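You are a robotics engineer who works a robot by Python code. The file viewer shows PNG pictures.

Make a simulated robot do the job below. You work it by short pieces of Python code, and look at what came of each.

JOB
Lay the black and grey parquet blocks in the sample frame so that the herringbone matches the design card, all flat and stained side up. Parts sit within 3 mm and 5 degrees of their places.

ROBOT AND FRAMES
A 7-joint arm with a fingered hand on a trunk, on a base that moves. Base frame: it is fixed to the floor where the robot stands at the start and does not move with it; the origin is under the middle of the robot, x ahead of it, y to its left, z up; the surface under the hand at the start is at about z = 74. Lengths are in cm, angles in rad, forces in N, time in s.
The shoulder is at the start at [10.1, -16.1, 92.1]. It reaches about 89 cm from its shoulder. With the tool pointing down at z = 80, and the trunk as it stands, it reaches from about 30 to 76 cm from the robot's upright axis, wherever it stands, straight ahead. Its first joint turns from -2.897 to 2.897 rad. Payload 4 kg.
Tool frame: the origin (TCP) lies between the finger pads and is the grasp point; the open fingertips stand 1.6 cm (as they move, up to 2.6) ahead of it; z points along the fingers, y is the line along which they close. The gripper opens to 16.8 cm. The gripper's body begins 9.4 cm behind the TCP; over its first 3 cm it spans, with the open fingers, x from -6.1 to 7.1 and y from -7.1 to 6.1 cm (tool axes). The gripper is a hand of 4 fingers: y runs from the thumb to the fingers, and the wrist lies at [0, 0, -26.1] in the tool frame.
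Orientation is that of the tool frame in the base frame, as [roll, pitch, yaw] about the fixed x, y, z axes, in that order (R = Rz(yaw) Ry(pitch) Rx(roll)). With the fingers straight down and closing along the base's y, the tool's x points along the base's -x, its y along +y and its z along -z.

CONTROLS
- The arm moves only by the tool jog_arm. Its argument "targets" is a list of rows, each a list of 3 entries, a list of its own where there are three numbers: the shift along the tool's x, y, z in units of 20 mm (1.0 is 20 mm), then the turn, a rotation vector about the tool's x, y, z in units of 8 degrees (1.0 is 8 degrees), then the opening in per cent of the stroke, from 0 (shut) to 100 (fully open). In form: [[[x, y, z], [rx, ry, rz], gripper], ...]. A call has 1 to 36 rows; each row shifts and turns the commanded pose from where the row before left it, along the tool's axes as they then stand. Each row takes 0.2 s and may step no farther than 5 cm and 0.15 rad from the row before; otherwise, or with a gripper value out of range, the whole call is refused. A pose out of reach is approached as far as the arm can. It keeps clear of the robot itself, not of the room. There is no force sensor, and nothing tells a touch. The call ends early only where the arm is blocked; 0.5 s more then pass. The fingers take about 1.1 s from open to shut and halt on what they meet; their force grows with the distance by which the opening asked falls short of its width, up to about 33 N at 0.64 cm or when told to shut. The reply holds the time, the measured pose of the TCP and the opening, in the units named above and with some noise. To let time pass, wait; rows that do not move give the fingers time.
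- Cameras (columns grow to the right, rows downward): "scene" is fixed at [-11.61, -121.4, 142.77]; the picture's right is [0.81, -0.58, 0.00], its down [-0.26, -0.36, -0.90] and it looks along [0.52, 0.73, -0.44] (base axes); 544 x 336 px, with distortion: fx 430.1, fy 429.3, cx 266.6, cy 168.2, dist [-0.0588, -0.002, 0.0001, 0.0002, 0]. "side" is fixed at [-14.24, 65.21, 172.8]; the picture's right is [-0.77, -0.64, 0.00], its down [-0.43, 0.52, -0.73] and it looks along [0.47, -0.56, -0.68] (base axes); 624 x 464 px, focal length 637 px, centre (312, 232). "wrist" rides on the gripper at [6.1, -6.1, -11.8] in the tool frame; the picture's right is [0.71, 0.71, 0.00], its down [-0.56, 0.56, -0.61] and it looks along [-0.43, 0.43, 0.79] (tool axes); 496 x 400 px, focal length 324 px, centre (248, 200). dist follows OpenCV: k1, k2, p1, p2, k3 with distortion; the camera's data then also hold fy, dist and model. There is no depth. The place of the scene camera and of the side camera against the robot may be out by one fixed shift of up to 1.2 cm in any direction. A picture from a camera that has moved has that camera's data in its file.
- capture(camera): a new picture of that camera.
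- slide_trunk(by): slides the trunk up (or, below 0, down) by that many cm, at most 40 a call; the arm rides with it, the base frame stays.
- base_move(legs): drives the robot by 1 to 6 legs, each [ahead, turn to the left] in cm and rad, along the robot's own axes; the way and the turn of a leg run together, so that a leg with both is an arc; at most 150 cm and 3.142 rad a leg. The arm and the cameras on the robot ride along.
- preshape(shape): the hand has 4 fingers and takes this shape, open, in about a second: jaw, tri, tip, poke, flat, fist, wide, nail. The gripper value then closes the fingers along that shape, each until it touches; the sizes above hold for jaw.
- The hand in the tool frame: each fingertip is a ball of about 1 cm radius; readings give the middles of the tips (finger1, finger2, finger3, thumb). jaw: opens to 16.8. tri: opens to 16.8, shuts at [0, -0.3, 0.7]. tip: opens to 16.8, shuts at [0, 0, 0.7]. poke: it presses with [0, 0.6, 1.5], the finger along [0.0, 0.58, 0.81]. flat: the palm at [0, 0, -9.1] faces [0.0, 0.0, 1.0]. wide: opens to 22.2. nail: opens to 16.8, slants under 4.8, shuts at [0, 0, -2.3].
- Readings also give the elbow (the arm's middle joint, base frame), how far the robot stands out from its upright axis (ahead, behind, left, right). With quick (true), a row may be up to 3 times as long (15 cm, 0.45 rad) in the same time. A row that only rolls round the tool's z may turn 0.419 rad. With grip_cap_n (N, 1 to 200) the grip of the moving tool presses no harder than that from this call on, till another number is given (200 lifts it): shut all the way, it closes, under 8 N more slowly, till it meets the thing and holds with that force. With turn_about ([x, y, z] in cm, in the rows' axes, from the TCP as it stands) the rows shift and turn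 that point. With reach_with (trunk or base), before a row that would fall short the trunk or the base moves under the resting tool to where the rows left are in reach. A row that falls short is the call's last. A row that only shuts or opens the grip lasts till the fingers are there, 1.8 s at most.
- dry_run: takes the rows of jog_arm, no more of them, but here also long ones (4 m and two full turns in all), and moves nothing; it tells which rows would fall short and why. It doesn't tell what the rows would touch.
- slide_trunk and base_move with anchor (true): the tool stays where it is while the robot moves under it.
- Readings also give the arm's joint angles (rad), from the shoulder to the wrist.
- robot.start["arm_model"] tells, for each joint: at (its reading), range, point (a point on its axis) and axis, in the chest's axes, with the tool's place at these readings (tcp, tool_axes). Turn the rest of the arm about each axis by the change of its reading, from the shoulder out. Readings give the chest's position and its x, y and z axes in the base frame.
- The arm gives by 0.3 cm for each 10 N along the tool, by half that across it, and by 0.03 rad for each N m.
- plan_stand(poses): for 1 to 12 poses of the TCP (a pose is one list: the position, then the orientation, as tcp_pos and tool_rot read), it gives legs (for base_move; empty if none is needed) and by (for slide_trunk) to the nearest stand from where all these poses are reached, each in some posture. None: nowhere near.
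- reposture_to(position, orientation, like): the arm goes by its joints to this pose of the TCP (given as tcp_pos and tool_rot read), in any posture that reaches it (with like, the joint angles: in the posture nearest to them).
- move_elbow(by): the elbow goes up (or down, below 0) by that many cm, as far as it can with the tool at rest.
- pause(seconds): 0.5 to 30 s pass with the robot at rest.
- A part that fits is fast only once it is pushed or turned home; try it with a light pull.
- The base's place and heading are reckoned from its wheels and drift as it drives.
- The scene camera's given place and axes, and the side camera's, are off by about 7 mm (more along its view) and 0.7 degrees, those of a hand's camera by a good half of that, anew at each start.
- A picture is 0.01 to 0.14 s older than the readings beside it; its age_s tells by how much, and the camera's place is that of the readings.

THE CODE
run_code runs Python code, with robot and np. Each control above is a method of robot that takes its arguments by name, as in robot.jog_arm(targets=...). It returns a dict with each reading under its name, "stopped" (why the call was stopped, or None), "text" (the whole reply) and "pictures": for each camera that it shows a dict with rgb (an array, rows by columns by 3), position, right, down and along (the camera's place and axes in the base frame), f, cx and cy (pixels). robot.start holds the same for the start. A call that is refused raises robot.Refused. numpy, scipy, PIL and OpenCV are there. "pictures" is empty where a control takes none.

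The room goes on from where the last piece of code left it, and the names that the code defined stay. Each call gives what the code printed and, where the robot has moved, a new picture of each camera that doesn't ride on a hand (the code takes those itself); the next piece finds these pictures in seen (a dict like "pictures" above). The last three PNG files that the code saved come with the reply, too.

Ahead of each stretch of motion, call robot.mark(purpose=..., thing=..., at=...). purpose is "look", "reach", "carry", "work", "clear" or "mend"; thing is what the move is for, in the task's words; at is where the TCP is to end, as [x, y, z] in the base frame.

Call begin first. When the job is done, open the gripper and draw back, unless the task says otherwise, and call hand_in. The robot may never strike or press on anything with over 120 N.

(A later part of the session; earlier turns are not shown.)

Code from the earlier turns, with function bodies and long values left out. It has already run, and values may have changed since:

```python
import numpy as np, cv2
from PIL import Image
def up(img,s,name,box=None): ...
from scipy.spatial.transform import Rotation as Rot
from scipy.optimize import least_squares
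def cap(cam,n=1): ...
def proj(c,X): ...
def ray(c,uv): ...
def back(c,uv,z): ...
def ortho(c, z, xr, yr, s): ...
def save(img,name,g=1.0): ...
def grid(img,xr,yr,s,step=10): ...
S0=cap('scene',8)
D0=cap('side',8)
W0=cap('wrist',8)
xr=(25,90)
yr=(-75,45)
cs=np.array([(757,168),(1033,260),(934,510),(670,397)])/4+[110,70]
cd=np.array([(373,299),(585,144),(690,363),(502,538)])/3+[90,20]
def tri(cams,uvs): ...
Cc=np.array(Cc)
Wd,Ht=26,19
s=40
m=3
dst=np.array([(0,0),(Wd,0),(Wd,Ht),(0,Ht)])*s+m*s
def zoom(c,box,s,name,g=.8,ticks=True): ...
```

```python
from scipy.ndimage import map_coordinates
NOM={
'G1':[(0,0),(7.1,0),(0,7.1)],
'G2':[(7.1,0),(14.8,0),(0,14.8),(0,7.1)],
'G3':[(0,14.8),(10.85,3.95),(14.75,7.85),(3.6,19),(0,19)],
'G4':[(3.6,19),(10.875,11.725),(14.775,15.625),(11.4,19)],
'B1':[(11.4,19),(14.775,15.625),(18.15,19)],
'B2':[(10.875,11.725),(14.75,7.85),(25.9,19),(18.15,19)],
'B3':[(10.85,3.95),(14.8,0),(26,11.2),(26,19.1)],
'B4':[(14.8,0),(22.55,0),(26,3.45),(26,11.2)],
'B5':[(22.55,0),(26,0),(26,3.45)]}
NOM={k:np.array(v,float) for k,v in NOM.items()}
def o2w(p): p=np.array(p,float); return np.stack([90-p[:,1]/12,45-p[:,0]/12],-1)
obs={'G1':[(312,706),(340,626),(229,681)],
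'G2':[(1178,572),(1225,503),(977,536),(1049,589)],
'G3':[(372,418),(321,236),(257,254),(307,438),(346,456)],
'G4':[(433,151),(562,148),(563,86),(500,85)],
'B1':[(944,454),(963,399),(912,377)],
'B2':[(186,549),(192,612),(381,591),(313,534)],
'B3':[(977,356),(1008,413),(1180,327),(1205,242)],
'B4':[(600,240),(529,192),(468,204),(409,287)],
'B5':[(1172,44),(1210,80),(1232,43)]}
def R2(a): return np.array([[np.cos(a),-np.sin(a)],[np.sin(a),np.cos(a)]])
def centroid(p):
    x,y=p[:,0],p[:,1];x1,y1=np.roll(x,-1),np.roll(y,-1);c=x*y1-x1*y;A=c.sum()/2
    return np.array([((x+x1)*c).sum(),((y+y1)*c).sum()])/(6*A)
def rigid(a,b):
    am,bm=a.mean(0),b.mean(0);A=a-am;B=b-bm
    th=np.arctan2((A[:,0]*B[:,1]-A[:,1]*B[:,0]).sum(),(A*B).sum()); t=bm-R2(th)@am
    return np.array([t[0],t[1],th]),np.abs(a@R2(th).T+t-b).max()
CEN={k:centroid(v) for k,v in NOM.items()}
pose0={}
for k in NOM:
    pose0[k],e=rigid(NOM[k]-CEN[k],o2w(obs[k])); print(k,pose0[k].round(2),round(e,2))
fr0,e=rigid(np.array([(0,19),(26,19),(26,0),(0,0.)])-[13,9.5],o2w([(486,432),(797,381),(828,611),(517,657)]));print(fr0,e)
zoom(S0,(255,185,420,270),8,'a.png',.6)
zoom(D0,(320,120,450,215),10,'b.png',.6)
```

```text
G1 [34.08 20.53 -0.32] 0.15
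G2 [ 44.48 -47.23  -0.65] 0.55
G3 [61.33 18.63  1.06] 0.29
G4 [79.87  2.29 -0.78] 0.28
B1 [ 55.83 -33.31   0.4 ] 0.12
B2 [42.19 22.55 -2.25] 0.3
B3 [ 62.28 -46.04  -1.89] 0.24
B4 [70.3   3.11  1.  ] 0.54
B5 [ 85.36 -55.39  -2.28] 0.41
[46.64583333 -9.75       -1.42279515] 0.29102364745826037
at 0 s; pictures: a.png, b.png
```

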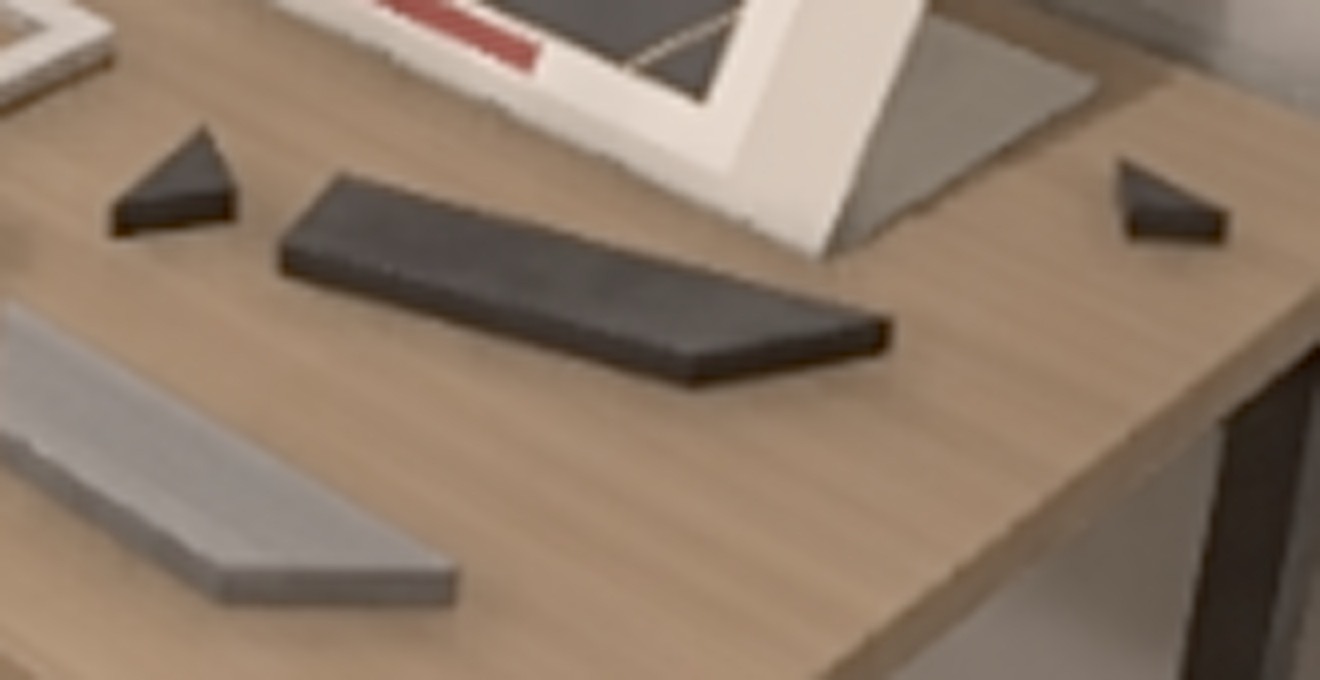

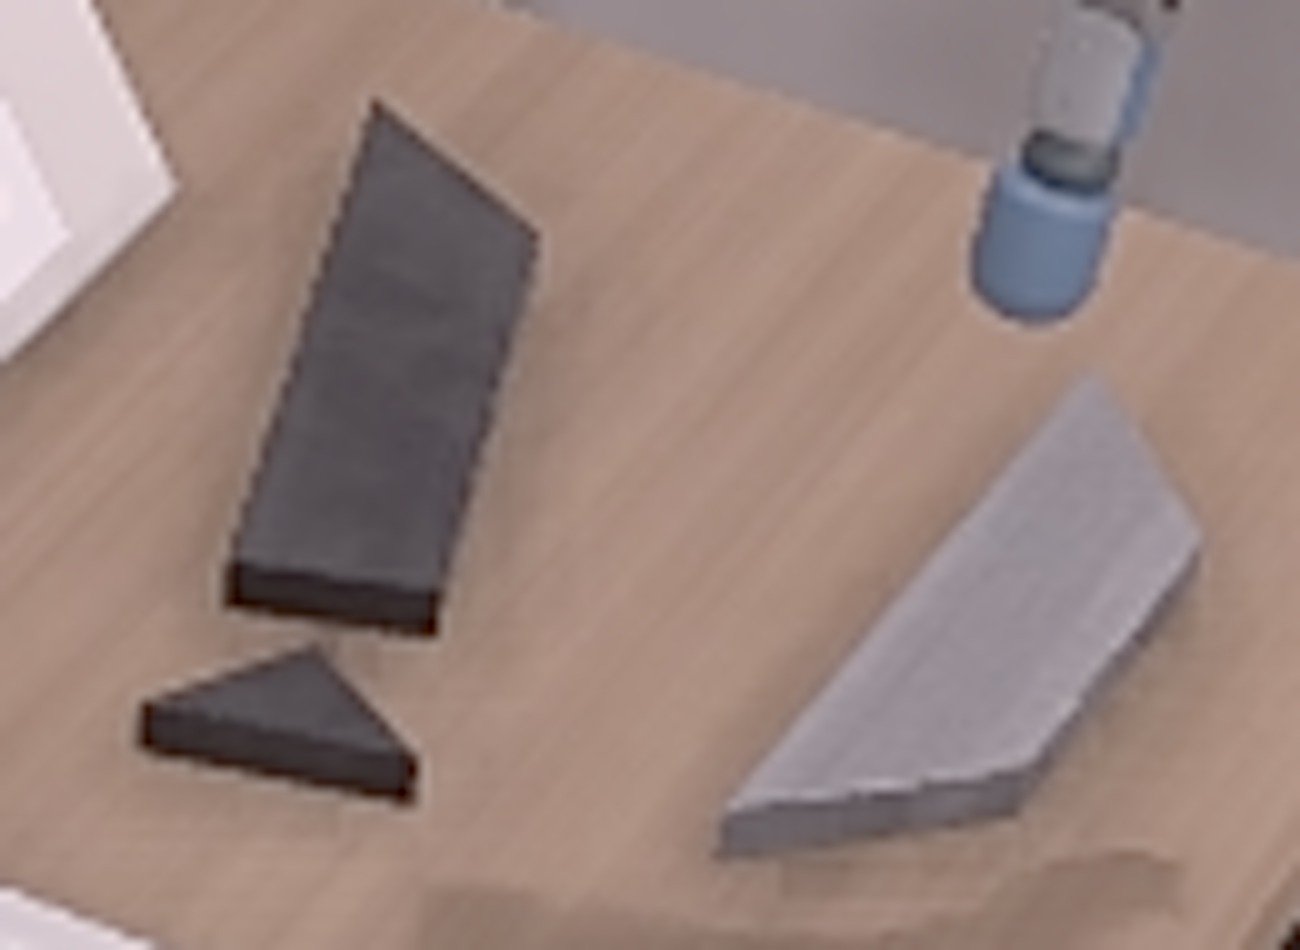

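```python
lib=r'''
Q=np.sqrt(.5)
DEF={'G1':['B','L1-','Lf'],'G2':['B','L2-','Lf','L1+'],'G3':['L2+','M2-','L3-','T','Lf'],'G4':['L3+','M1-','L4-','T'],
'B1':['L4+','M1-','T'],'B2':['L3+','M2-','T','M1+'],'B3':['L2+','M3-','Rt','M2+'],'B4':['B','M4-','Rt','M3+'],'B5':['B','Rt','M4+']}
def line(n,p):
    # outward normal, offset ; frame coords centred
    W,H=p['W'],p['H'];g=p['g']/2;gw=p['gw']
    if n=='B':return (0,-1,H/2-gw)
    if n=='T':return (0,1,H/2-gw)
    if n=='Lf':return (-1,0,W/2-gw)
    if n=='Rt':return (1,0,W/2-gw)
    i=int(n[1]);s=1 if n[2]=='-' else -1
    if n[0]=='L': return (s*Q,s*Q,s*Q*(p['a0']+(i-3)*p['p'])-g)
    return (s*Q,-s*Q,s*Q*(p['b0']+(i-2)*p['p'])-g)
CC={k:CEN[k]-[13,9.5] for k in CEN}
def shape(k,p):
    L=np.array([line(n,p) for n in DEF[k]]);L[:,2]+=[p.get('d_%s_%d'%(k,i),0) for i in range(len(L))]
    A=np.roll(L,1,0);det=A[:,0]*L[:,1]-A[:,1]*L[:,0]
    V=np.stack([(A[:,2]*L[:,1]-A[:,1]*L[:,2])/det,(A[:,0]*L[:,2]-A[:,2]*L[:,0])/det],-1)
    return V-CC[k]
def toolRT(r): return Rot.from_euler('xyz',r['tool_rot']).as_matrix(),np.array(r['tcp_pos'],float)
def camof(v,p):
    c=dict(v['pic']);k=v['kind']
    M=np.stack([c['right'],c['down'],c['along']],1);u_,s_,vt=np.linalg.svd(M);M=u_@vt
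    dt=np.array([p[k+'_t%d'%i] for i in range(3)]);dr=np.array([p[k+'_r%d'%i] for i in range(3)])
    pos=c['position']+M@dt; M=M@Rot.from_rotvec(dr).as_matrix()
    n=v['name']
    if n+'_t0' in p:
        pos=pos+np.array([p[n+'_t%d'%i] for i in range(3)]); M=Rot.from_rotvec([p[n+'_r%d'%i] for i in range(3)]).as_matrix()@M
    c['position']=pos;c['right'],c['down'],c['along']=M.T
    return c
def ring(V,z): return np.c_[V,np.full(len(V),z)]
def objverts(o,p):
    # o = (piece, posekey, level)
    k,key,lev=o
    if k=='F':
        W,H,w=p['W']/2,p['H']/2,p['rim'];t=np.array([p['F_x'],p['F_y']]);R=R2(p['F_a'])
        sq=np.array([(-1,-1),(1,-1),(1,1),(-1,1.)])
        I=(sq*[W,H])@R.T+t;O=(sq*[W+w,H+w])@R.T+t;z=p['zt']
        return np.vstack([ring(I,z+p['hr']),ring(O,z+p['hr']),ring(I,z+p['hf']),ring(O,z)])
    V=shape(k,p)@R2(p[key+'_a']).T+[p[key+'_x'],p[key+'_y']]
    z=p['zt']+(p['hf'] if lev=='frame' else 0)+p.get(key+'_z',0)
    X=np.vstack([ring(V,z+p['h']),ring(V,z)])
    if key+'_rx' in p:
        c=np.array([p[key+'_x'],p[key+'_y'],z+p['h']/2]);X=(X-c)@Rot.from_rotvec([p[key+'_rx'],p[key+'_ry'],0]).as_matrix().T+c
    return X
def objedges(o,p,cpos):
    X=objverts(o,p);E=[]
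    def facing(a,b): d=X[b]-X[a];n=np.array([d[1],-d[0],0]);n/=np.linalg.norm(n);r=cpos-(X[a]+X[b])/2;return n@r/np.linalg.norm(r)
    if o[0]=='F':
        for i in range(4):
            j=(i+1)%4
            E.append((i,j,'top'));E.append((4+i,4+j,'top'))
            if facing(i,j)<-.3:E.append((8+i,8+j,'bot'))
        return X,E
    n=len(X)//2;f=[facing(i,(i+1)%n) for i in range(n)]
    for i in range(n):
        j=(i+1)%n
        if f[i]<0.0: E.append((i,j,'sil'))
        else:
            if f[i]>.2:E.append((i,j,'top'))
            if o[2]!='frame':E.append((n+i,n+j,'bot'))
        if f[i]*f[i-1]<0 and o[2]!='frame':E.append((i,n+i,'ver'))
    return X,E
def detect(v,p,rng=2.0,step=2.0,thr=5):
    c=camof(v,p);img=v['pic']['rgb'].astype(np.float32);Hh,Ww=img.shape[:2];out=[]
    ts=np.arange(-rng-1.5,rng+1.51,.25)
    hulls={}
    for oi,o in enumerate(v['objs']):
        if o[0]!='F':
            X=objverts(o,p)
            if ((X-c['position'])@c['along']).min()>1: hulls[oi]=(cv2.convexHull(proj(c,X).astype(np.float32)),np.linalg.norm(X.mean(0)-c['position']),X[:,2].mean())
    for oi,o in enumerate(v['objs']):
        X,E=objedges(o,p,c['position'])
        if ((X-c['position'])@c['along']).min()<1: continue
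        for a,b,ty in E:
            if ty in v.get('skip',()):continue
            A,B=proj(c,X[a]),proj(c,X[b]);L=np.linalg.norm(B-A)
            if L<4 or L>3000:continue
            m=min(.45,2.5/L);s=np.linspace(m,1-m,max(1,min(60,int(L/step))))
            U=proj(c,X[a]+s[:,None]*(X[b]-X[a]));d=(B-A)/L;nn=np.array([d[1],-d[0]])
            ok=(U[:,0]>4)&(U[:,0]<Ww-4)&(U[:,1]>4)&(U[:,1]<Hh-4)
            U=U[ok]
            if 'mask' in v and len(U): U=U[v['mask'][U[:,1].astype(int),U[:,0].astype(int)]==0]
            for oj,(hl,dd,zz) in hulls.items():
                if oj!=oi and len(U) and (o[0]=='F' or (o[2]!='frame' and (zz>X[:,2].mean()+.5 or (abs(zz-X[:,2].mean())<=.5 and dd<hulls[oi][1]))) or (o[2]=='frame' and zz>X[:,2].mean()+.3)):
                    U=U[[cv2.pointPolygonTest(hl,(float(q[0]),float(q[1])),True)<-2.5 for q in U]]
            if not len(U):continue
            G=0
            for w in(-1,0,1):
                Pp=U[:,None,:]+ts[None,:,None]*nn+w*d-.5
                G=G+np.stack([map_coordinates(img[...,ch],[Pp[...,1],Pp[...,0]],order=1) for ch in range(3)],-1)/3
            D=G[:,4:]-G[:,:-4];g=np.linalg.norm(D,axis=-1);tt=ts[2:-2]
            for q,gi,Di in zip(U,g,D):
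                sc=gi*np.exp(-tt**2/(2*rng**2));sc[:4]=0;sc[-4:]=0;i=sc.argmax()
                while 0<i<len(gi)-1 and max(gi[i-1],gi[i+1])>gi[i]: i+=1 if gi[i+1]>gi[i-1] else -1
                if i<4 or i>=len(gi)-4 or gi[i]<thr:continue
                w=np.clip(Di[i-4:i+5]@Di[i]/gi[i]-.5*gi[i],0,None);t=(w*tt[i-4:i+5]).sum()/w.sum()
                out.append((oi,a,b,*(q+t*nn),{'sil':1,'top':.7,'bot':.6,'ver':.8}[ty]*min(1,gi[i]/20)))
    out=np.array(out).reshape(-1,6);v['det']=out
    cc=dict(v['pic'],right=np.array([1.,0,0]),down=np.array([0,1.,0]),along=np.array([0,0,1.]))
    v['rays']=ray(cc,out[:,3:5])
    return out
def vres(v,p):
    c=camof(v,p);D=v['det']
    if not len(D):return np.zeros(0)
    M=np.stack([c['right'],c['down'],c['along']],1);r=np.zeros(len(D))
    for oi,o in enumerate(v['objs']):
        m=D[:,0]==oi
        if not m.any():continue
        X=(objverts(o,p)-c['position'])@M
        N=np.cross(X[D[m,1].astype(int)],X[D[m,2].astype(int)])
        r[m]=(N*v['rays'][m]).sum(1)/np.linalg.norm(N[:,:2],axis=1)*c['f']
    return r
def fit(views,p,free,extra=None,sig=1.0):
    free=[k for k in free if k in p];x0=np.array([p[k] for k in free])
    pri=[(i,)+PRI[k] for i,k in enumerate(free) if k in PRI];pi=np.array([a[0] for a in pri],int);pm=np.array([a[1] for a in pri]);ps=np.array([a[2] for a in pri])
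    def f(x):
        q=dict(p);q.update(zip(free,x));R=[]
        for v in views:
            r=vres(v,q)*v['det'][:,5];s=.35
            R.append(np.sign(r)*s*np.sqrt(np.log1p((r/s)**2))/sig*v.get('w',1))
        R.append((x[pi]-pm)/ps)
        if extra:R.append(extra(q))
        return np.concatenate(R)
    sc=np.array([.01 if ('_r' in k or k.endswith('_a')) else .3 for k in free])
    s=least_squares(f,x0,x_scale=sc,max_nfev=15)
    p.update(zip(free,map(float,s.x)))
    try: sd=np.sqrt(np.diag(np.linalg.inv(s.jac.T@s.jac+1e-6*np.eye(len(free)))))
    except: sd=np.zeros(len(free))
    return dict(zip(free,sd))
def overlay(v,p,name,s=3,box=None,g=.7,pts=True,objs=None):
    c=camof(v,p);img=v['pic']['rgb']
    if box is None:box=(0,0,img.shape[1],img.shape[0])
    im=zoom(v['pic'],box,s,None,g).astype(np.uint8);o0=np.array(box[:2])
    for o in (objs or v['objs']):
        X,E=objedges(o,p,c['position'])
        if ((X-c['position'])@c['along']).min()<1: continue
        U=((proj(c,X)-o0)*s-.5)*16
        for a,b,ty in E:cv2.line(im,tuple(map(int,U[a])),tuple(map(int,U[b])),(0,255,0),1,cv2.LINE_AA,4)
    if pts and 'det' in v:
        for d in v['det']:cv2.circle(im,tuple(map(int,(d[3:5]-o0)*s)),1,(255,0,0),-1)
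    if name:Image.fromarray(im).save(name)
    return im
def addpose(key,x): PAR[key+'_x'],PAR[key+'_y'],PAR[key+'_a']=map(float,x)
def getpose(key): return np.array([PAR[key+'_x'],PAR[key+'_y'],PAR[key+'_a']])
def pk(key): return [key+'_x',key+'_y',key+'_a']
def ck(k): return [k+'_t%d'%i for i in range(3)]+[k+'_r%d'%i for i in range(3)]
'''
exec(lib)
PAR=dict(W=26,H=19,g=.15,gw=.1,p=7.77,a0=.1,b0=3.4,rim=2.,zt=74.,hr=1.2,hf=.4,h=1.4)
PRI=dict(zt=(74,.5),g=(.15,.2),gw=(.1,.2),hf=(.4,.3))
for k,(st,sr) in dict(scene=(.9,.012),side=(.9,.012),wrist=(.3,.006)).items():
    for i in range(3):
        PAR[k+'_t%d'%i]=0.;PAR[k+'_r%d'%i]=0.;PRI[k+'_t%d'%i]=(0,st);PRI[k+'_r%d'%i]=(0,sr)
for k in NOM:addpose(k,pose0[k])
addpose('F',fr0)
def pmask(pic,polys):
    m=np.zeros(pic['rgb'].shape[:2],np.uint8)
    for q in polys:cv2.fillPoly(m,[np.array(q,np.int32)],1)
    return m
FO=('F','F',None)
vS=dict(name='S0',kind='scene',pic=S0,objs=[FO]+[(k,k,'table') for k in NOM if k!='G4'],mask=pmask(S0,[[(160,135),(176,135),(176,152),(160,152)],[(216,135),(233,135),(233,156),(216,156)],[(270,140),(300,140),(262,175),(258,172)]]))
vD=dict(name='D0',kind='side',pic=D0,objs=[FO]+[(k,k,'table') for k in NOM if k!='B5'])
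hm=pmask(W0,[[(0,0),(110,0),(110,150),(125,250),(168,255),(175,400),(0,400)],[(496,0),(395,0),(400,150),(385,255),(335,255),(335,320),(250,320),(200,400),(496,400)],[(170,260),(225,265),(200,400),(160,400)]])
vW=dict(name='W0',kind='wrist',pic=W0,objs=[FO]+[(k,k,'table') for k in('B1','B4','G2','G4')],mask=hm)
# coarse camera alignment from the frame's corners
man=[(vD,np.array([(735,905),(1160,352),(628,146),(168,642),(757,978),(1229,342),(612,95),(80,656)])/7+[220,190]),
(vW,np.array([(1415,610),(797,190),(440,610),(1018,908),(np.nan,np.nan),(785,85),(365,618),(1020,950)])/5+[110,100]),
(vS,np.array([(222,441),(418,561),(605,473),(406,376),(192,443),(413,579),(636,474),(408,361)])/4+[110,70])]
man2=[(vS,'B3',np.array([(345,173),(280,243),(690,352),(890,318)])/8+[255,185]),(vD,'B3',np.array([(232,562),(440,592),(538,232),(376,100)])/10+[320,120]),
(vS,'B2',np.array([(192,313),(147,326),(234,375),(250,343)])/4+[110,70]),(vD,'B2',np.array([(437,1152),(580,1238),(899,872),(657,910)])/6+[115,195]),
(vS,'B5',np.array([(1119,158),(1130,213),(1227,213)])/8+[255,185])]
def ex(q):
    R=[(proj(camof(v,q),objverts(FO,q)[:8])-uv).ravel() for v,uv in man]
    R+=[(proj(camof(v,q),objverts((k,k,'table'),q)[:len(uv)])-uv).ravel() for v,k,uv in man2]
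    return np.nan_to_num(np.concatenate(R))/.5
fit([],PAR,ck('scene')+ck('side')+ck('wrist')+pk('F')+pk('B3')+pk('B2')+pk('B5')+['W','H','rim','zt'],ex)
print(np.abs(ex(PAR)).max()*.5)
c=camof(vD,PAR)
for k in NOM:
    if k in('B5','B3','B2'):continue
    w=o2w(obs[k]);w2=back(c,proj(D0,ring(w,75.2)),PAR['zt']+PAR['h'])[:,:2];addpose(k,rigid(shape(k,PAR),w2)[0])
VIEWS=[vS,vD,vW]
GEO=['W','H','rim','zt','hr','hf','h','g','gw','p','a0','b0']
for it,rng in enumerate((2.5,1.5,1.2,1.2)):
    for v in VIEWS:detect(v,PAR,rng)
    sd=fit(VIEWS,PAR,ck('scene')+ck('side')+ck('wrist')+pk('F')+GEO+sum([pk(k) for k in NOM],[]))
    print([(len(v['det']),np.median(np.abs(vres(v,PAR))).round(2)) for v in VIEWS])
print({k:(round(PAR[k],3),round(sd[k],3)) for k in sd})
overlay(vS,PAR,'a.png',5,(125,130,420,275));overlay(vD,PAR,'b.png',4,(115,120,450,420));overlay(vW,PAR,'c.png',3)
```

```text
1.537929691625422
[(681, np.float64(0.1)), (1185, np.float64(0.09)), (803, np.float64(0.09))]
[(671, np.float64(0.09)), (1241, np.float64(0.08)), (868, np.float64(0.09))]
[(672, np.float64(0.09)), (1252, np.float64(0.08)), (869, np.float64(0.09))]
[(672, np.float64(0.09)), (1252, np.float64(0.08)), (869, np.float64(0.09))]
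{'scene_t0': (0.522, np.float64(0.523)), 'scene_t1': (0.553, np.float64(0.457)), 'scene_t2': (0.17, np.float64(0.625)), 'scene_r0': (0.0, np.float64(0.003)), 'scene_r1': (-0.004, np.float64(0.004)), 'scene_r2': (-0.003, np.float64(0.003)), 'side_t0': (-0.16, np.float64(0.584)), 'side_t1': (0.408, np.float64(0.526)), 'side_t2': (0.488, np.float64(0.71)), 'side_r0': (0.003, np.float64(0.003)), 'side_r1': (0.002, np.float64(0.004)), 'side_r2': (-0.008, np.float64(0.003)), 'wrist_t0': (0.069, np.float64(0.276)), 'wrist_t1': (0.125, np.float64(0.267)), 'wrist_t2': (-0.188, np.float64(0.26)), 'wrist_r0': (0.003, np.float64(0.002)), 'wrist_r1': (-0.006, np.float64(0.004)), 'wrist_r2': (-0.0, np.float64(0.003)), 'F_x': (46.635, np.float64(0.36)), 'F_y': (-9.77, np.float64(0.339)), 'F_a': (-1.417, np.float64(0.004)), 'W': (26.397, np.float64(0.15)), 'H': (19.396, np.float64(0.115)), 'rim': (1.816, np.float64(0.023)), 'zt': (73.746, np.float64(0.328)), 'hr': (1.622, np.float64(0.056)), 'hf': (0.74, np.float64(0.073)), 'h': (1.573, np.float64(0.039)), 'g': (0.113, np.float64(0.046)), 'gw': (0.048, np.float64(0.057)), 'p': (7.791, np.float64(0.071)), 'a0': (0.236, np.float64(0.058)), 'b0': (3.547, np.float64(0.066)), 'G1_x': (33.855, np.float64(0.415)), 'G1_y': (20.355, np.float64(0.446)), 'G1_a': (-0.324, np.float64(0.012)), 'G2_x': (44.623, np.float64(0.362)), 'G2_y': (-47.518, np.float64(0.31)), 'G2_a': (-0.644, np.float64(0.006)), 'G3_x': (61.039, np.float64(0.48)), 'G3_y': (18.483, np.float64(0.465)), 'G3_a': (1.063, np.float64(0.008)), 'G4_x': (79.32, np.float64(0.499)), 'G4_y': (2.287, np.float64(0.427)), 'G4_a': (-0.784, np.float64(0.018)), 'B1_x': (55.872, np.float64(0.384)), 'B1_y': (-33.491, np.float64(0.332)), 'B1_a': (0.393, np.float64(0.017)), 'B2_x': (41.981, np.float64(0.409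)), 'B2_y': (22.616, np.float64(0.472)), 'B2_a': (-2.238, np.float64(0.007)), 'B3_x': (62.524, np.float64(0.412)), 'B3_y': (-46.044, np.float64(0.345)), 'B3_a': (-1.886, np.float64(0.008)), 'B4_x': (70.0, np.float64(0.434)), 'B4_y': (3.02, np.float64(0.405)), 'B4_a': (0.972, np.float64(0.009)), 'B5_x': (84.923, np.float64(0.61)), 'B5_y': (-55.611, np.float64(0.462)), 'B5_a': (-2.321, np.float64(0.109))}
at 0 s; pictures: a.png, b.png, c.png
```

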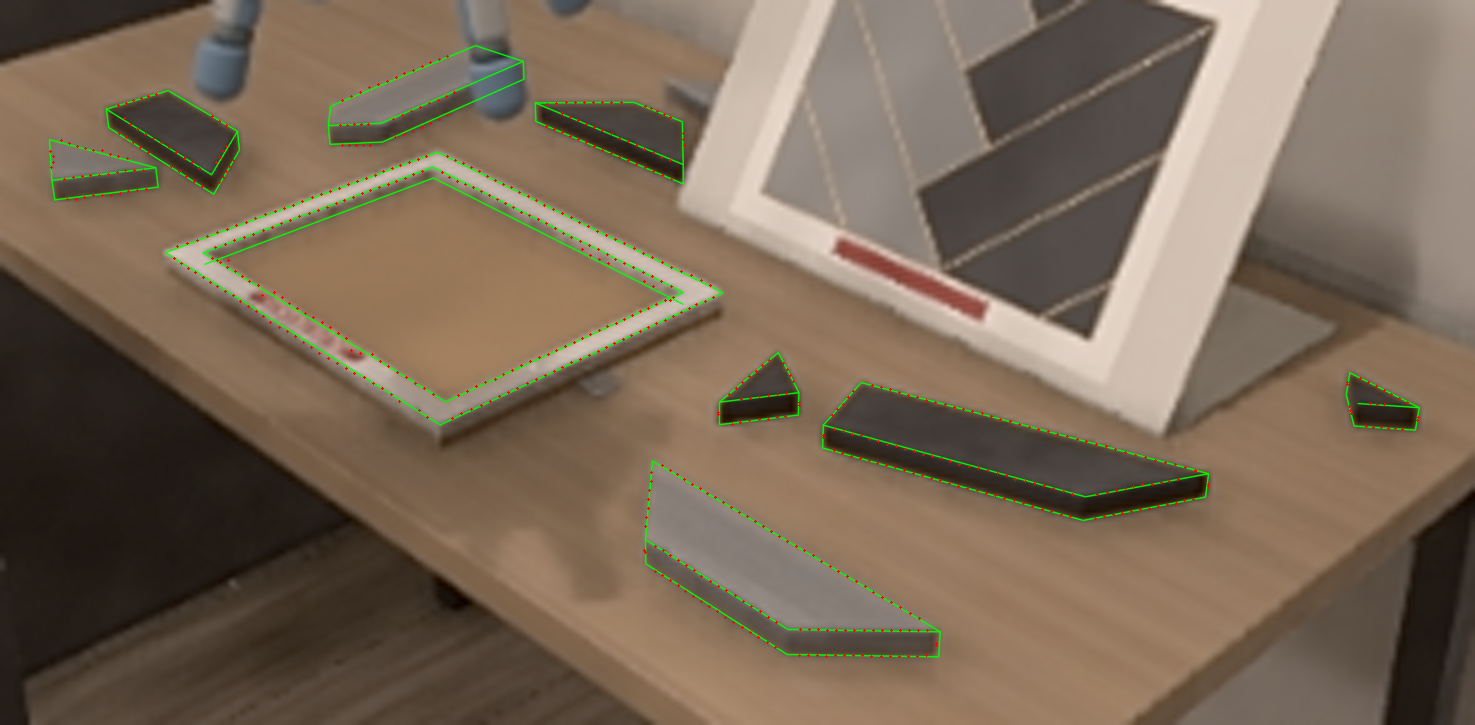

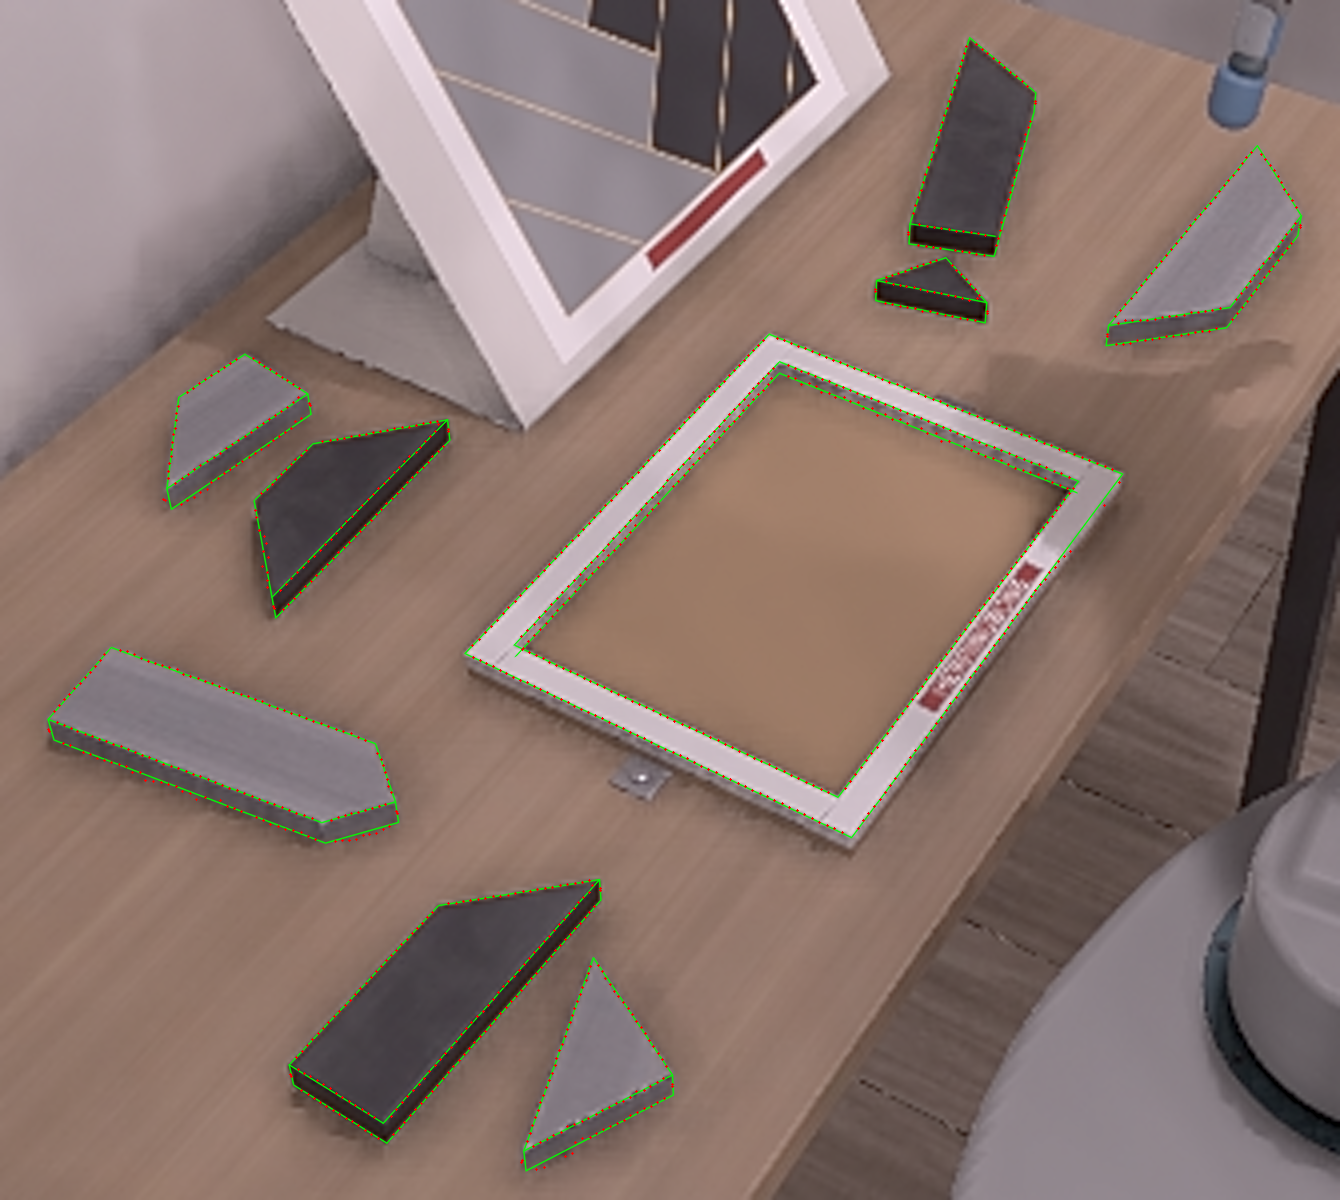

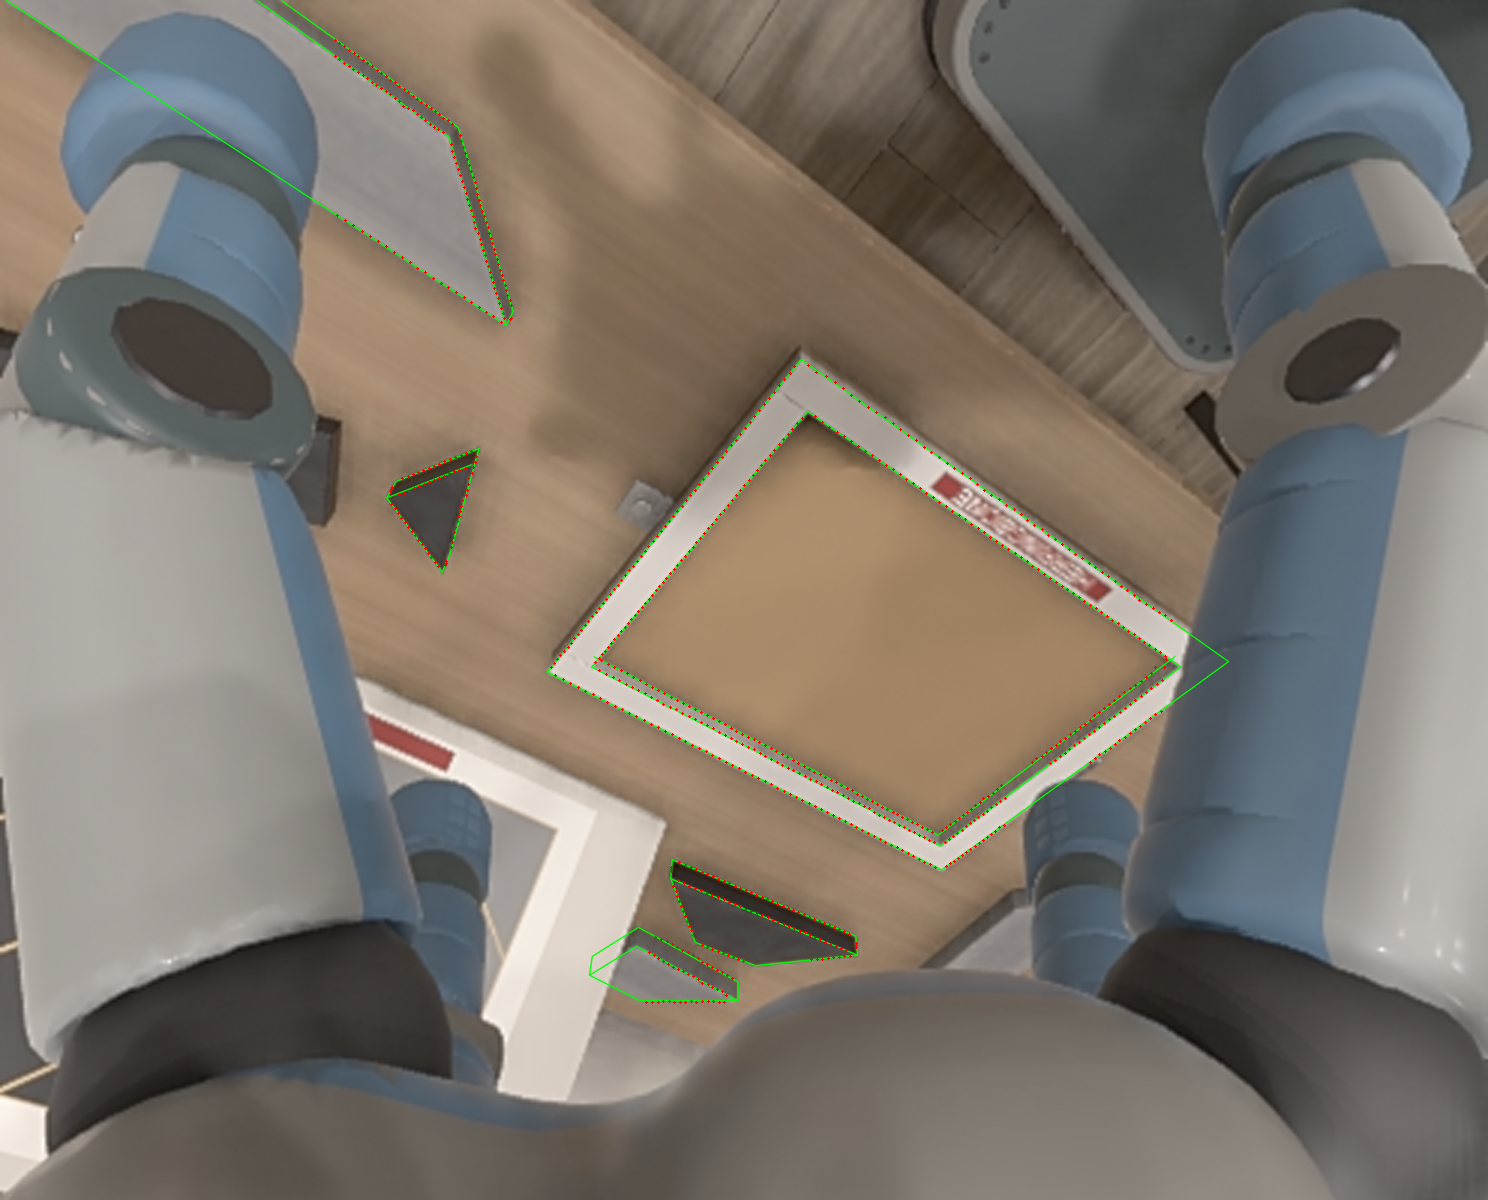

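```python
cS,cD=camof(vS,PAR),camof(vD,PAR)
a=np.array([(724,89),(1146,205),(990,590),(603,405)])/4+[110,70]
b=np.array([(271,272),(598,45),(743,355),(468,622)])/3+[90,20]
CARD=[]
for p_,q_ in zip(a,b):
    X,e=tri([cS,cD],[p_,q_]);print('card',X.round(1),e);CARD.append(X)
CARD=np.array(CARD)
zt=PAR['zt']
print('plate',back(cS,np.array([1130,503])/4+[110,70],zt+.2),back(cD,np.array([277,542])/3+[90,20],zt+.2),'prop',back(cD,np.array([350,485])/3+[90,20],zt+.2))
print('table',back(cS,np.array([(1308,550),(806,935),(400,200)])/4+[110,70],zt),back(cD,np.array([(1178,412),(0,715),(612,1260)])/3+[90,20],zt))
zoom(S0,(270,150,544,336),5,'a.png',.6)
zoom(S0,(0,0,280,336),4,'b.png',.6)
zoom(D0,(330,0,624,464),3,'c.png',.6)
for name,ps in dict(G4=[[79.3,2.3,76.5,np.pi,0,np.pi/2]],B5=[[84.9,-55.6,76.5,np.pi,0,np.pi]],B3=[[62.5,-46,76.5,np.pi,0,np.pi/2]],G3=[[61,18.5,76.5,np.pi,0,np.pi]],
   all=[[84.9,-55.6,76.5,np.pi,0,np.pi],[79.3,2.3,76.5,np.pi,0,np.pi/2],[61,18.5,76.5,np.pi,0,np.pi],[34,20,76.5,np.pi,0,np.pi],[40,-20,77,np.pi,0,np.pi],[38,1,77,np.pi,0,np.pi]]).items():
    print(name,robot.plan_stand(poses=ps)['text'])
```

```text
card [ 81.4  -6.3 100. ] [array([-0.02,  0.04]), array([-0.03, -0.07])]
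card [ 87.5 -47.8 100.1] [array([-0.16,  0.27]), array([-0.1 , -0.36])]
card [ 72.6 -50.2  74.1] [array([ 0.28, -0.35]), array([0.22, 0.45])]
card [66.7 -8.6 74. ] [array([-0.08,  0.1 ]), array([-0.1 , -0.17])]
plate [ 91.28023225 -47.52455396  73.94629287] [84.94136197 -5.50326973 73.94629287] prop [ 85.92331871 -14.36305888  73.94629287]
table [[ 97.06868882 -60.24737288  73.74629287]
 [ 38.54450958 -68.9828745   73.74629287]
 [ 78.46179544  50.65317012  73.74629287]] [[ 38.69731092 -68.54393263  73.74629287]
 [ 85.59062066  20.48813385  73.74629287]
 [ 23.27985289  24.33224888  73.74629287]]
G4 legs: [[22.5, 0.0]]
by: 10.0
B5 legs: [[0.0, -0.644], [37.5, 0.0], [0.0, 0.644]]
by: 10.0
B3 legs: [[0.0, -0.785], [10.61, 0.0], [0.0, 0.785]]
by: 10.0
G3 legs: [[15.0, 0.0]]
by: 10.0
all legs: None
by: None
at 0 s; pictures: scene, side, a.png, b.png, c.png
```

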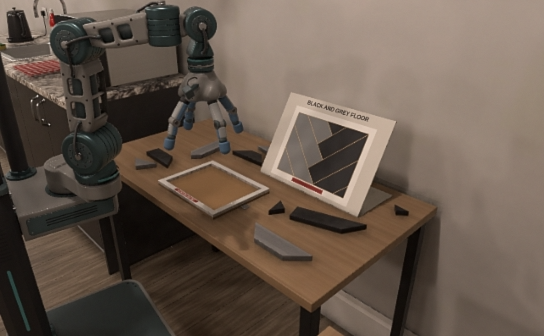

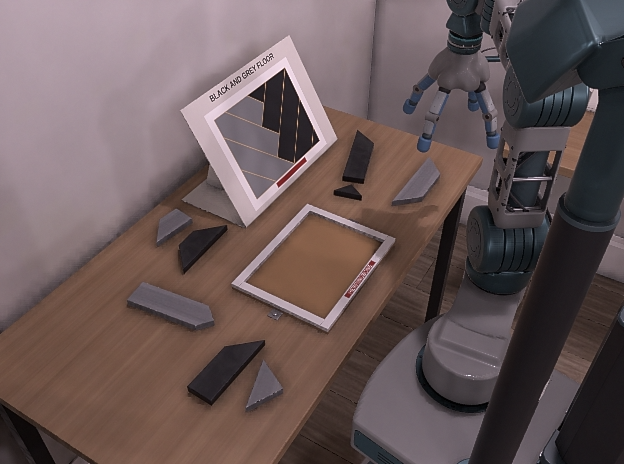

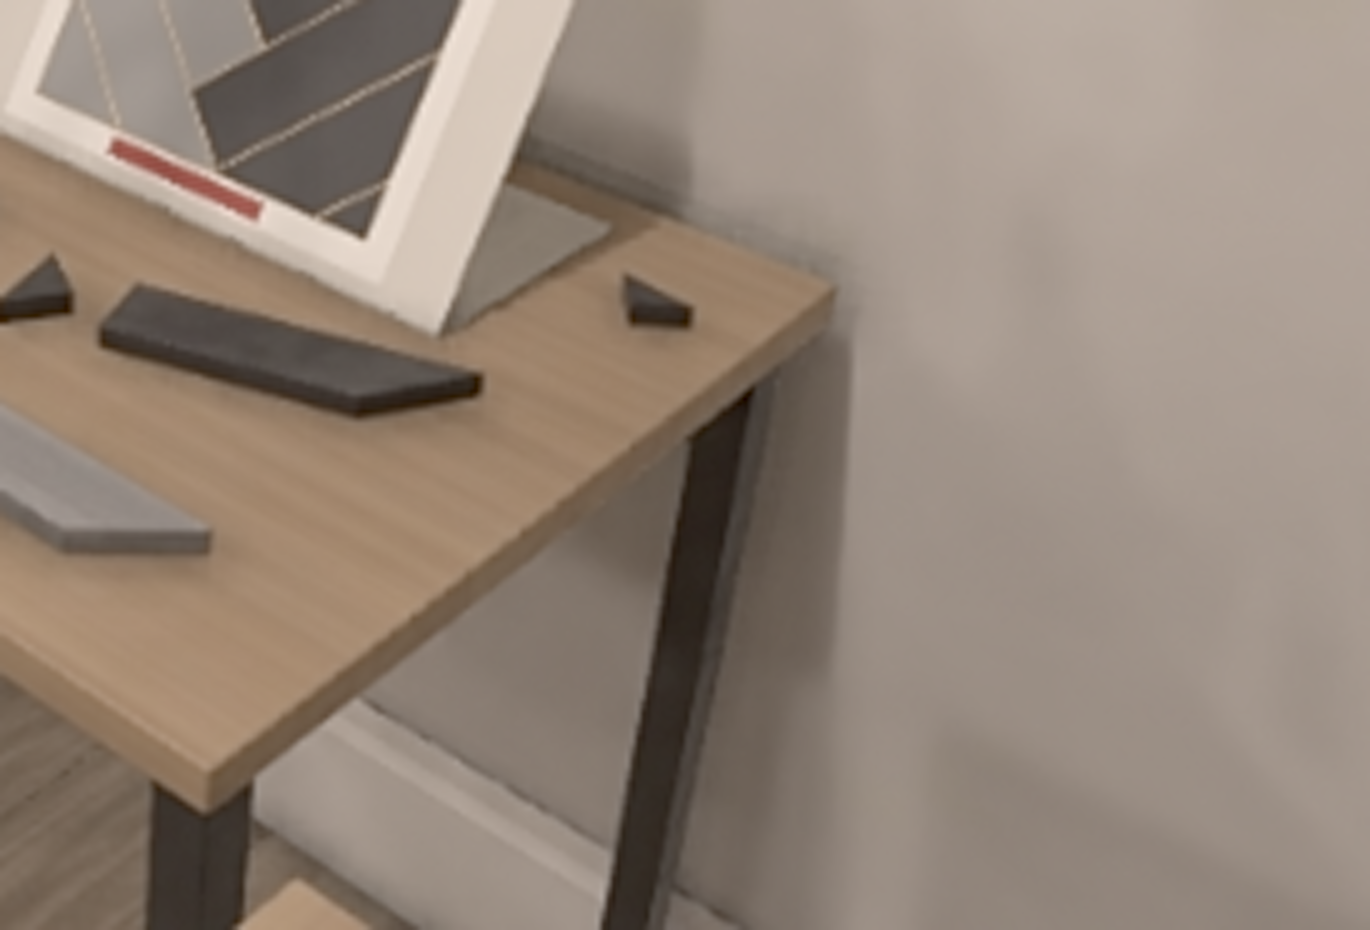

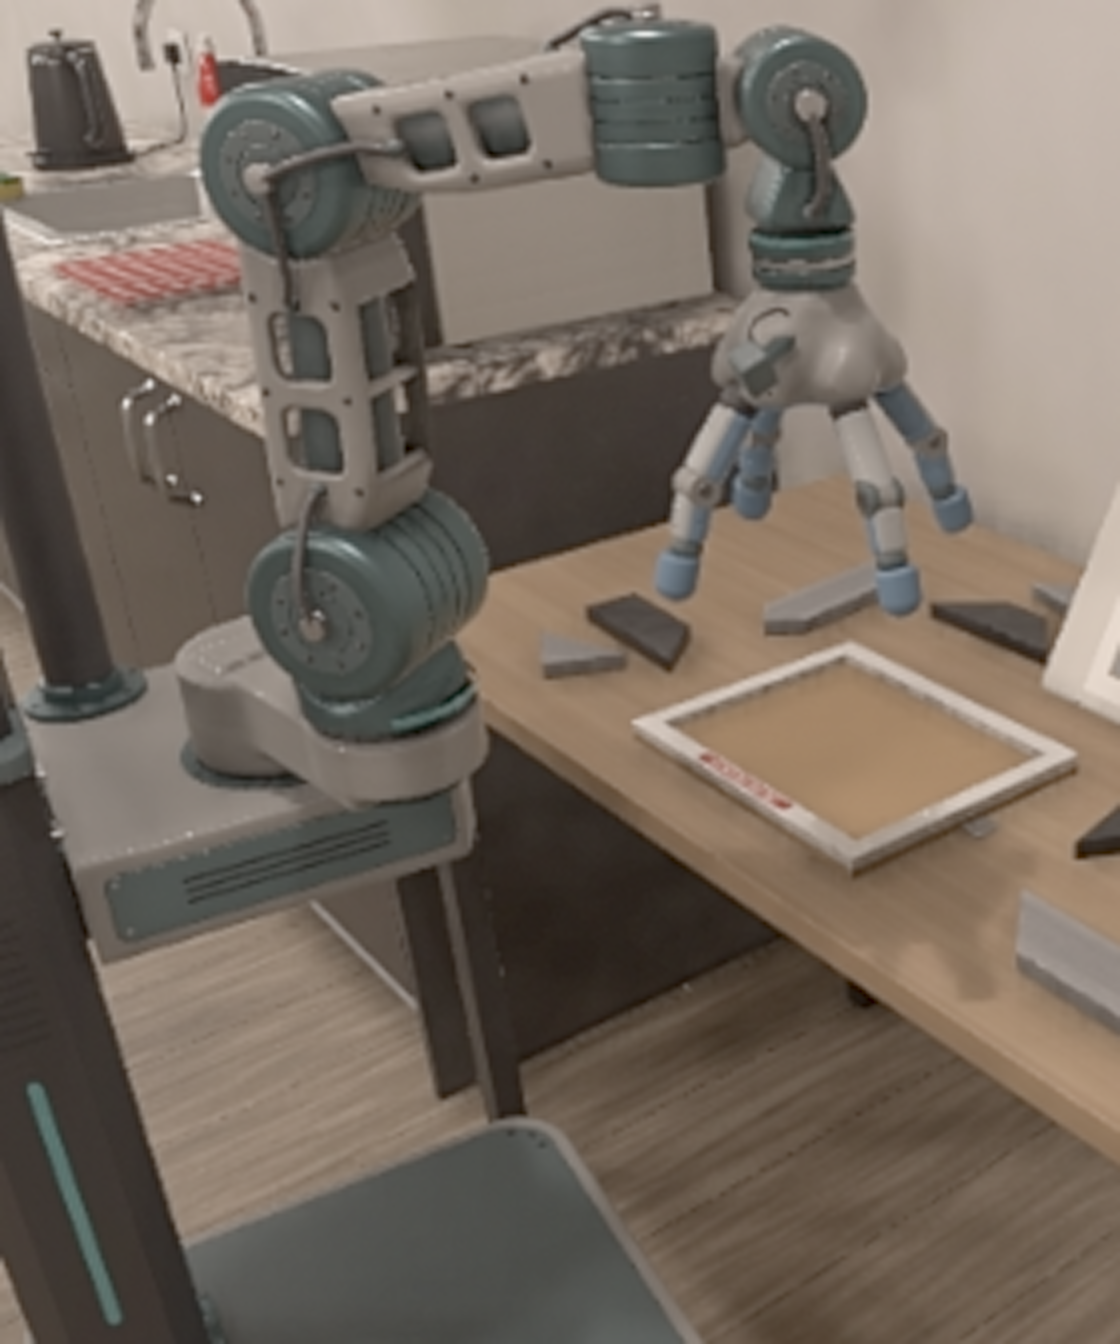

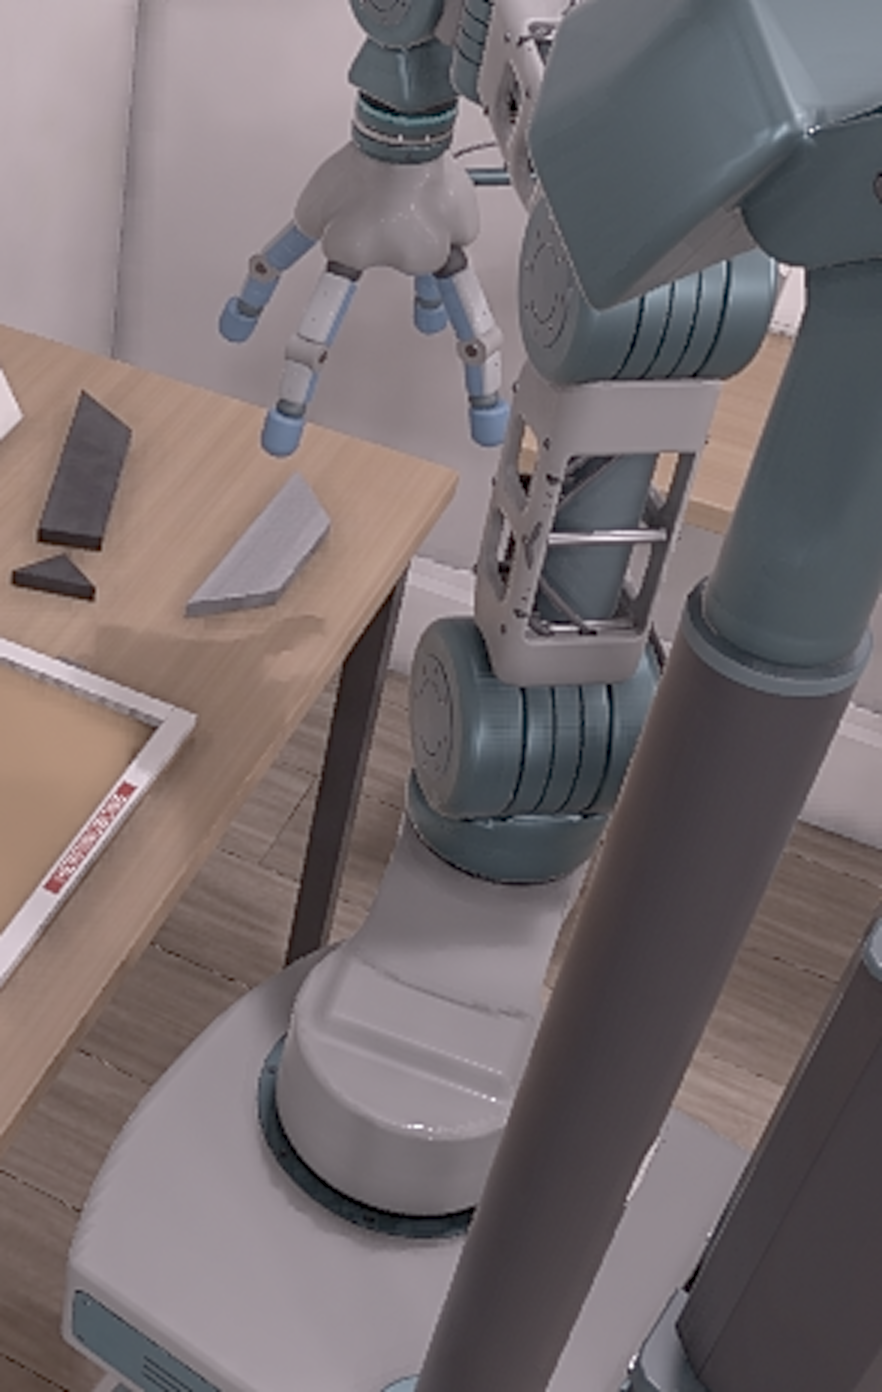

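```python
ps=[robot.capture(camera='wrist')['pictures']['wrist'] for i in range(6)]
for p_ in ps:print(p_['position'],p_['right'],p_['along'],p_['age_s'])
lib2=r'''
def Rpsi(psi,tilt=(0,0)):
    R=np.array([[np.cos(psi),np.sin(psi),0],[np.sin(psi),-np.cos(psi),0],[0,0,-1.]])
    return R@Rot.from_rotvec([tilt[0],tilt[1],0]).as_matrix()
def pct(o): return float(np.clip(o/16.8*100,0,100))
def path(start,vias,vmax=4.2,wmax=.135,blend=4.,acc=1.6,vend=None):
    """start, vias: (x,y,z,psi,opening[,tiltx,tilty]); rounded corners, eased ends; returns the poses of the rows"""
    Pn=np.array([list(w)+[0]*(7-len(w)) for w in [start]+list(vias)],float)
    sc=np.array([1,1,1,vmax/wmax,0,vmax/wmax,vmax/wmax])
    def ln(d): return np.maximum(np.maximum(np.linalg.norm(d[...,:3],axis=-1),np.linalg.norm(d[...,[3,5,6]],axis=-1)*vmax/wmax),np.abs(d[...,4])*.9)
    pts=[Pn[0]]
    for i in range(1,len(Pn)-1):
        a,b,c=Pn[i-1:i+2];la,lc=np.linalg.norm((b-a)[:3])+1e-6,np.linalg.norm((c-b)[:3])+1e-6
        bl=blend[i-1] if np.ndim(blend) else blend
        A=b+(a-b)*min(.5,bl/la);C=b+(c-b)*min(.5,bl/lc)
        for t in np.linspace(0,1,12):pts.append((1-t)**2*A+2*t*(1-t)*b+t*t*C)
    pts.append(Pn[-1]);pts=np.array(pts)
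    s=np.r_[0,np.cumsum(ln(np.diff(pts,axis=0))+1e-9)];L=s[-1]
    n=1
    while True:
        k=np.arange(n);v=np.minimum(vmax,np.minimum((k+.6)*acc,(n-1-k+.5)*(vend or acc)))
        if v.sum()>=L:break
        n+=1
    ss=np.cumsum(v)*L/v.sum()
    return np.stack([np.interp(ss,s,pts[:,j]) for j in range(7)],-1)
def torows(start,poses):
    st=np.array(list(start)+[0]*(7-len(start)),float);p=st[:3];R=Rpsi(st[3],st[5:7]);rows=[]
    for w in poses:
        R1=Rpsi(w[3],w[5:7]);d=R.T@(w[:3]-p);rv=Rot.from_matrix(R.T@R1).as_rotvec()
        rows.append([[float(x) for x in d/2],[float(x) for x in rv/np.radians(8)],pct(w[4])]);p=w[:3];R=R1
    return rows
LAST=robot.start;LOG=[]
def report(r):
    R,t=toolRT(r);psi=np.arctan2(R[1,0],R[0,0]);psi=CMD[3]+(psi-CMD[3]+np.pi)%(2*np.pi)-np.pi
    e=Rot.from_matrix(Rpsi(CMD[3],CMD[5:7]).T@R).as_rotvec()
    print('t',r['time'],'stopped',r['stopped'],'tcp',t,'psi %.4f'%psi,'err',(t-CMD[:3]).round(2),e.round(4),'open',r['opening'],'\n tips',r['fingertips'],'\n q',r['joint angles'],'chest',r['chest position'])
def run(poses,quiet=False,**kw):
    global CMD,LAST
    poses=np.asarray(poses)
    for i in range(0,len(poses),36):
        ch=poses[i:i+36];r=robot.jog_arm(targets=torows(CMD,ch),**kw);LAST=r;CMD=ch[-1].copy();LOG.append((CMD.copy(),{k:v for k,v in r.items() if k!='pictures'}))
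        if r['stopped']:print(r['text']);raise RuntimeError('stopped')
    if not quiet:report(r)
    return r
def go(vias,quiet=False,kw={},**k): return run(path(CMD,vias,**k),quiet,**kw)
def dry(poses,start=None):
    poses=np.asarray(poses)
    if len(poses)>36:poses=poses[np.unique(np.linspace(0,len(poses)-1,36).round().astype(int))]
    r=robot.dry_run(targets=torows(CMD if start is None else start,poses));print(r['text']);return r
'''
exec(lib2)
CMD=np.array([32.7,-34.54,104.0,np.pi,16.8,0,0])
def tripod(k,key,p=None):
    """centre of the three-finger grip, apex direction, finger radius"""
    p=p or PAR;V=shape(k,p);n=len(V);E=np.roll(V,-1,0)-V;i=np.linalg.norm(E,axis=1).argmax();L=np.linalg.norm(E[i]);e=E[i]/L;nn=np.array([-e[1],e[0]])
    d=(L/2+.414)/2;c=V[i]+E[i]/2+d*nn;R=R2(p[key+'_a'])
    w=R@nn
    return R@c+getpose(key)[:2],np.arctan2(w[1],w[0]),d+1
for k in('G1','G2','B1','B4','B5'):print(k,tripod(k,k))
pp=path(CMD,[(42,-12,92,3.3,12),(33,20,84,3.6,9)]);print(len(pp))
r=dry(np.vstack([pp,[[33,20,76.5,3.6,9,0,0]]]));print(r.keys())
```

```text
[ 26.61 -40.69 115.72] [-7.079e-01  7.064e-01  2.000e-04] [ 0.4335  0.4346 -0.7895] 0.045
[ 26.61 -40.69 115.72] [-7.079e-01  7.064e-01  2.000e-04] [ 0.4335  0.4346 -0.7895] 0.045
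[ 26.61 -40.69 115.72] [-7.079e-01  7.064e-01  2.000e-04] [ 0.4335  0.4346 -0.7895] 0.045
[ 26.61 -40.69 115.72] [-7.079e-01  7.064e-01  2.000e-04] [ 0.4335  0.4346 -0.7895] 0.045
[ 26.61 -40.69 115.72] [-7.079e-01  7.064e-01  2.000e-04] [ 0.4335  0.4346 -0.7895] 0.045
[ 26.61 -40.69 115.72] [-7.079e-01  7.064e-01  2.000e-04] [ 0.4335  0.4346 -0.7895] 0.045
G1 (array([32.81731616, 19.83914364]), np.float64(-2.6797777955352458), np.float64(3.8144122871289046))
G2 (array([ 41.53452284, -47.95789254]), np.float64(-2.9998552974533794), np.float64(6.569007875275113))
B1 (array([ 56.22822219, -34.04607365]), np.float64(-1.177755601474784), np.float64(2.924165382111126))
B4 (array([72.02258392,  3.40242394]), np.float64(0.18681307962985094), np.float64(5.231394362848146))
B5 (array([ 84.14731017, -55.63840856]), np.float64(-3.106727756857103), np.float64(2.4767987747019378))
17
would fall short: row 10, 11, 12, 13, 14, 15, 16, 17, 18 (row 10: the arm would meet the robot's body; short by 3.0 cm and 0.035 rad; another posture of the arm reaches the last pose; with reach_with the robot looks for a place from which the rows are in reach)
fingertips at the last pose, as now bent (base frame): [[24.6, 15.9, 75.9], [28.9, 28.3, 75.9], [41.3, 24.1, 75.9], [37.1, 11.7, 75.9]]
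dict_keys(['stopped', 'text', 'would fall short', 'fingertips at the last pose, as now bent (base frame)', 'pictures'])
at 0 s; pictures: scene, side
```

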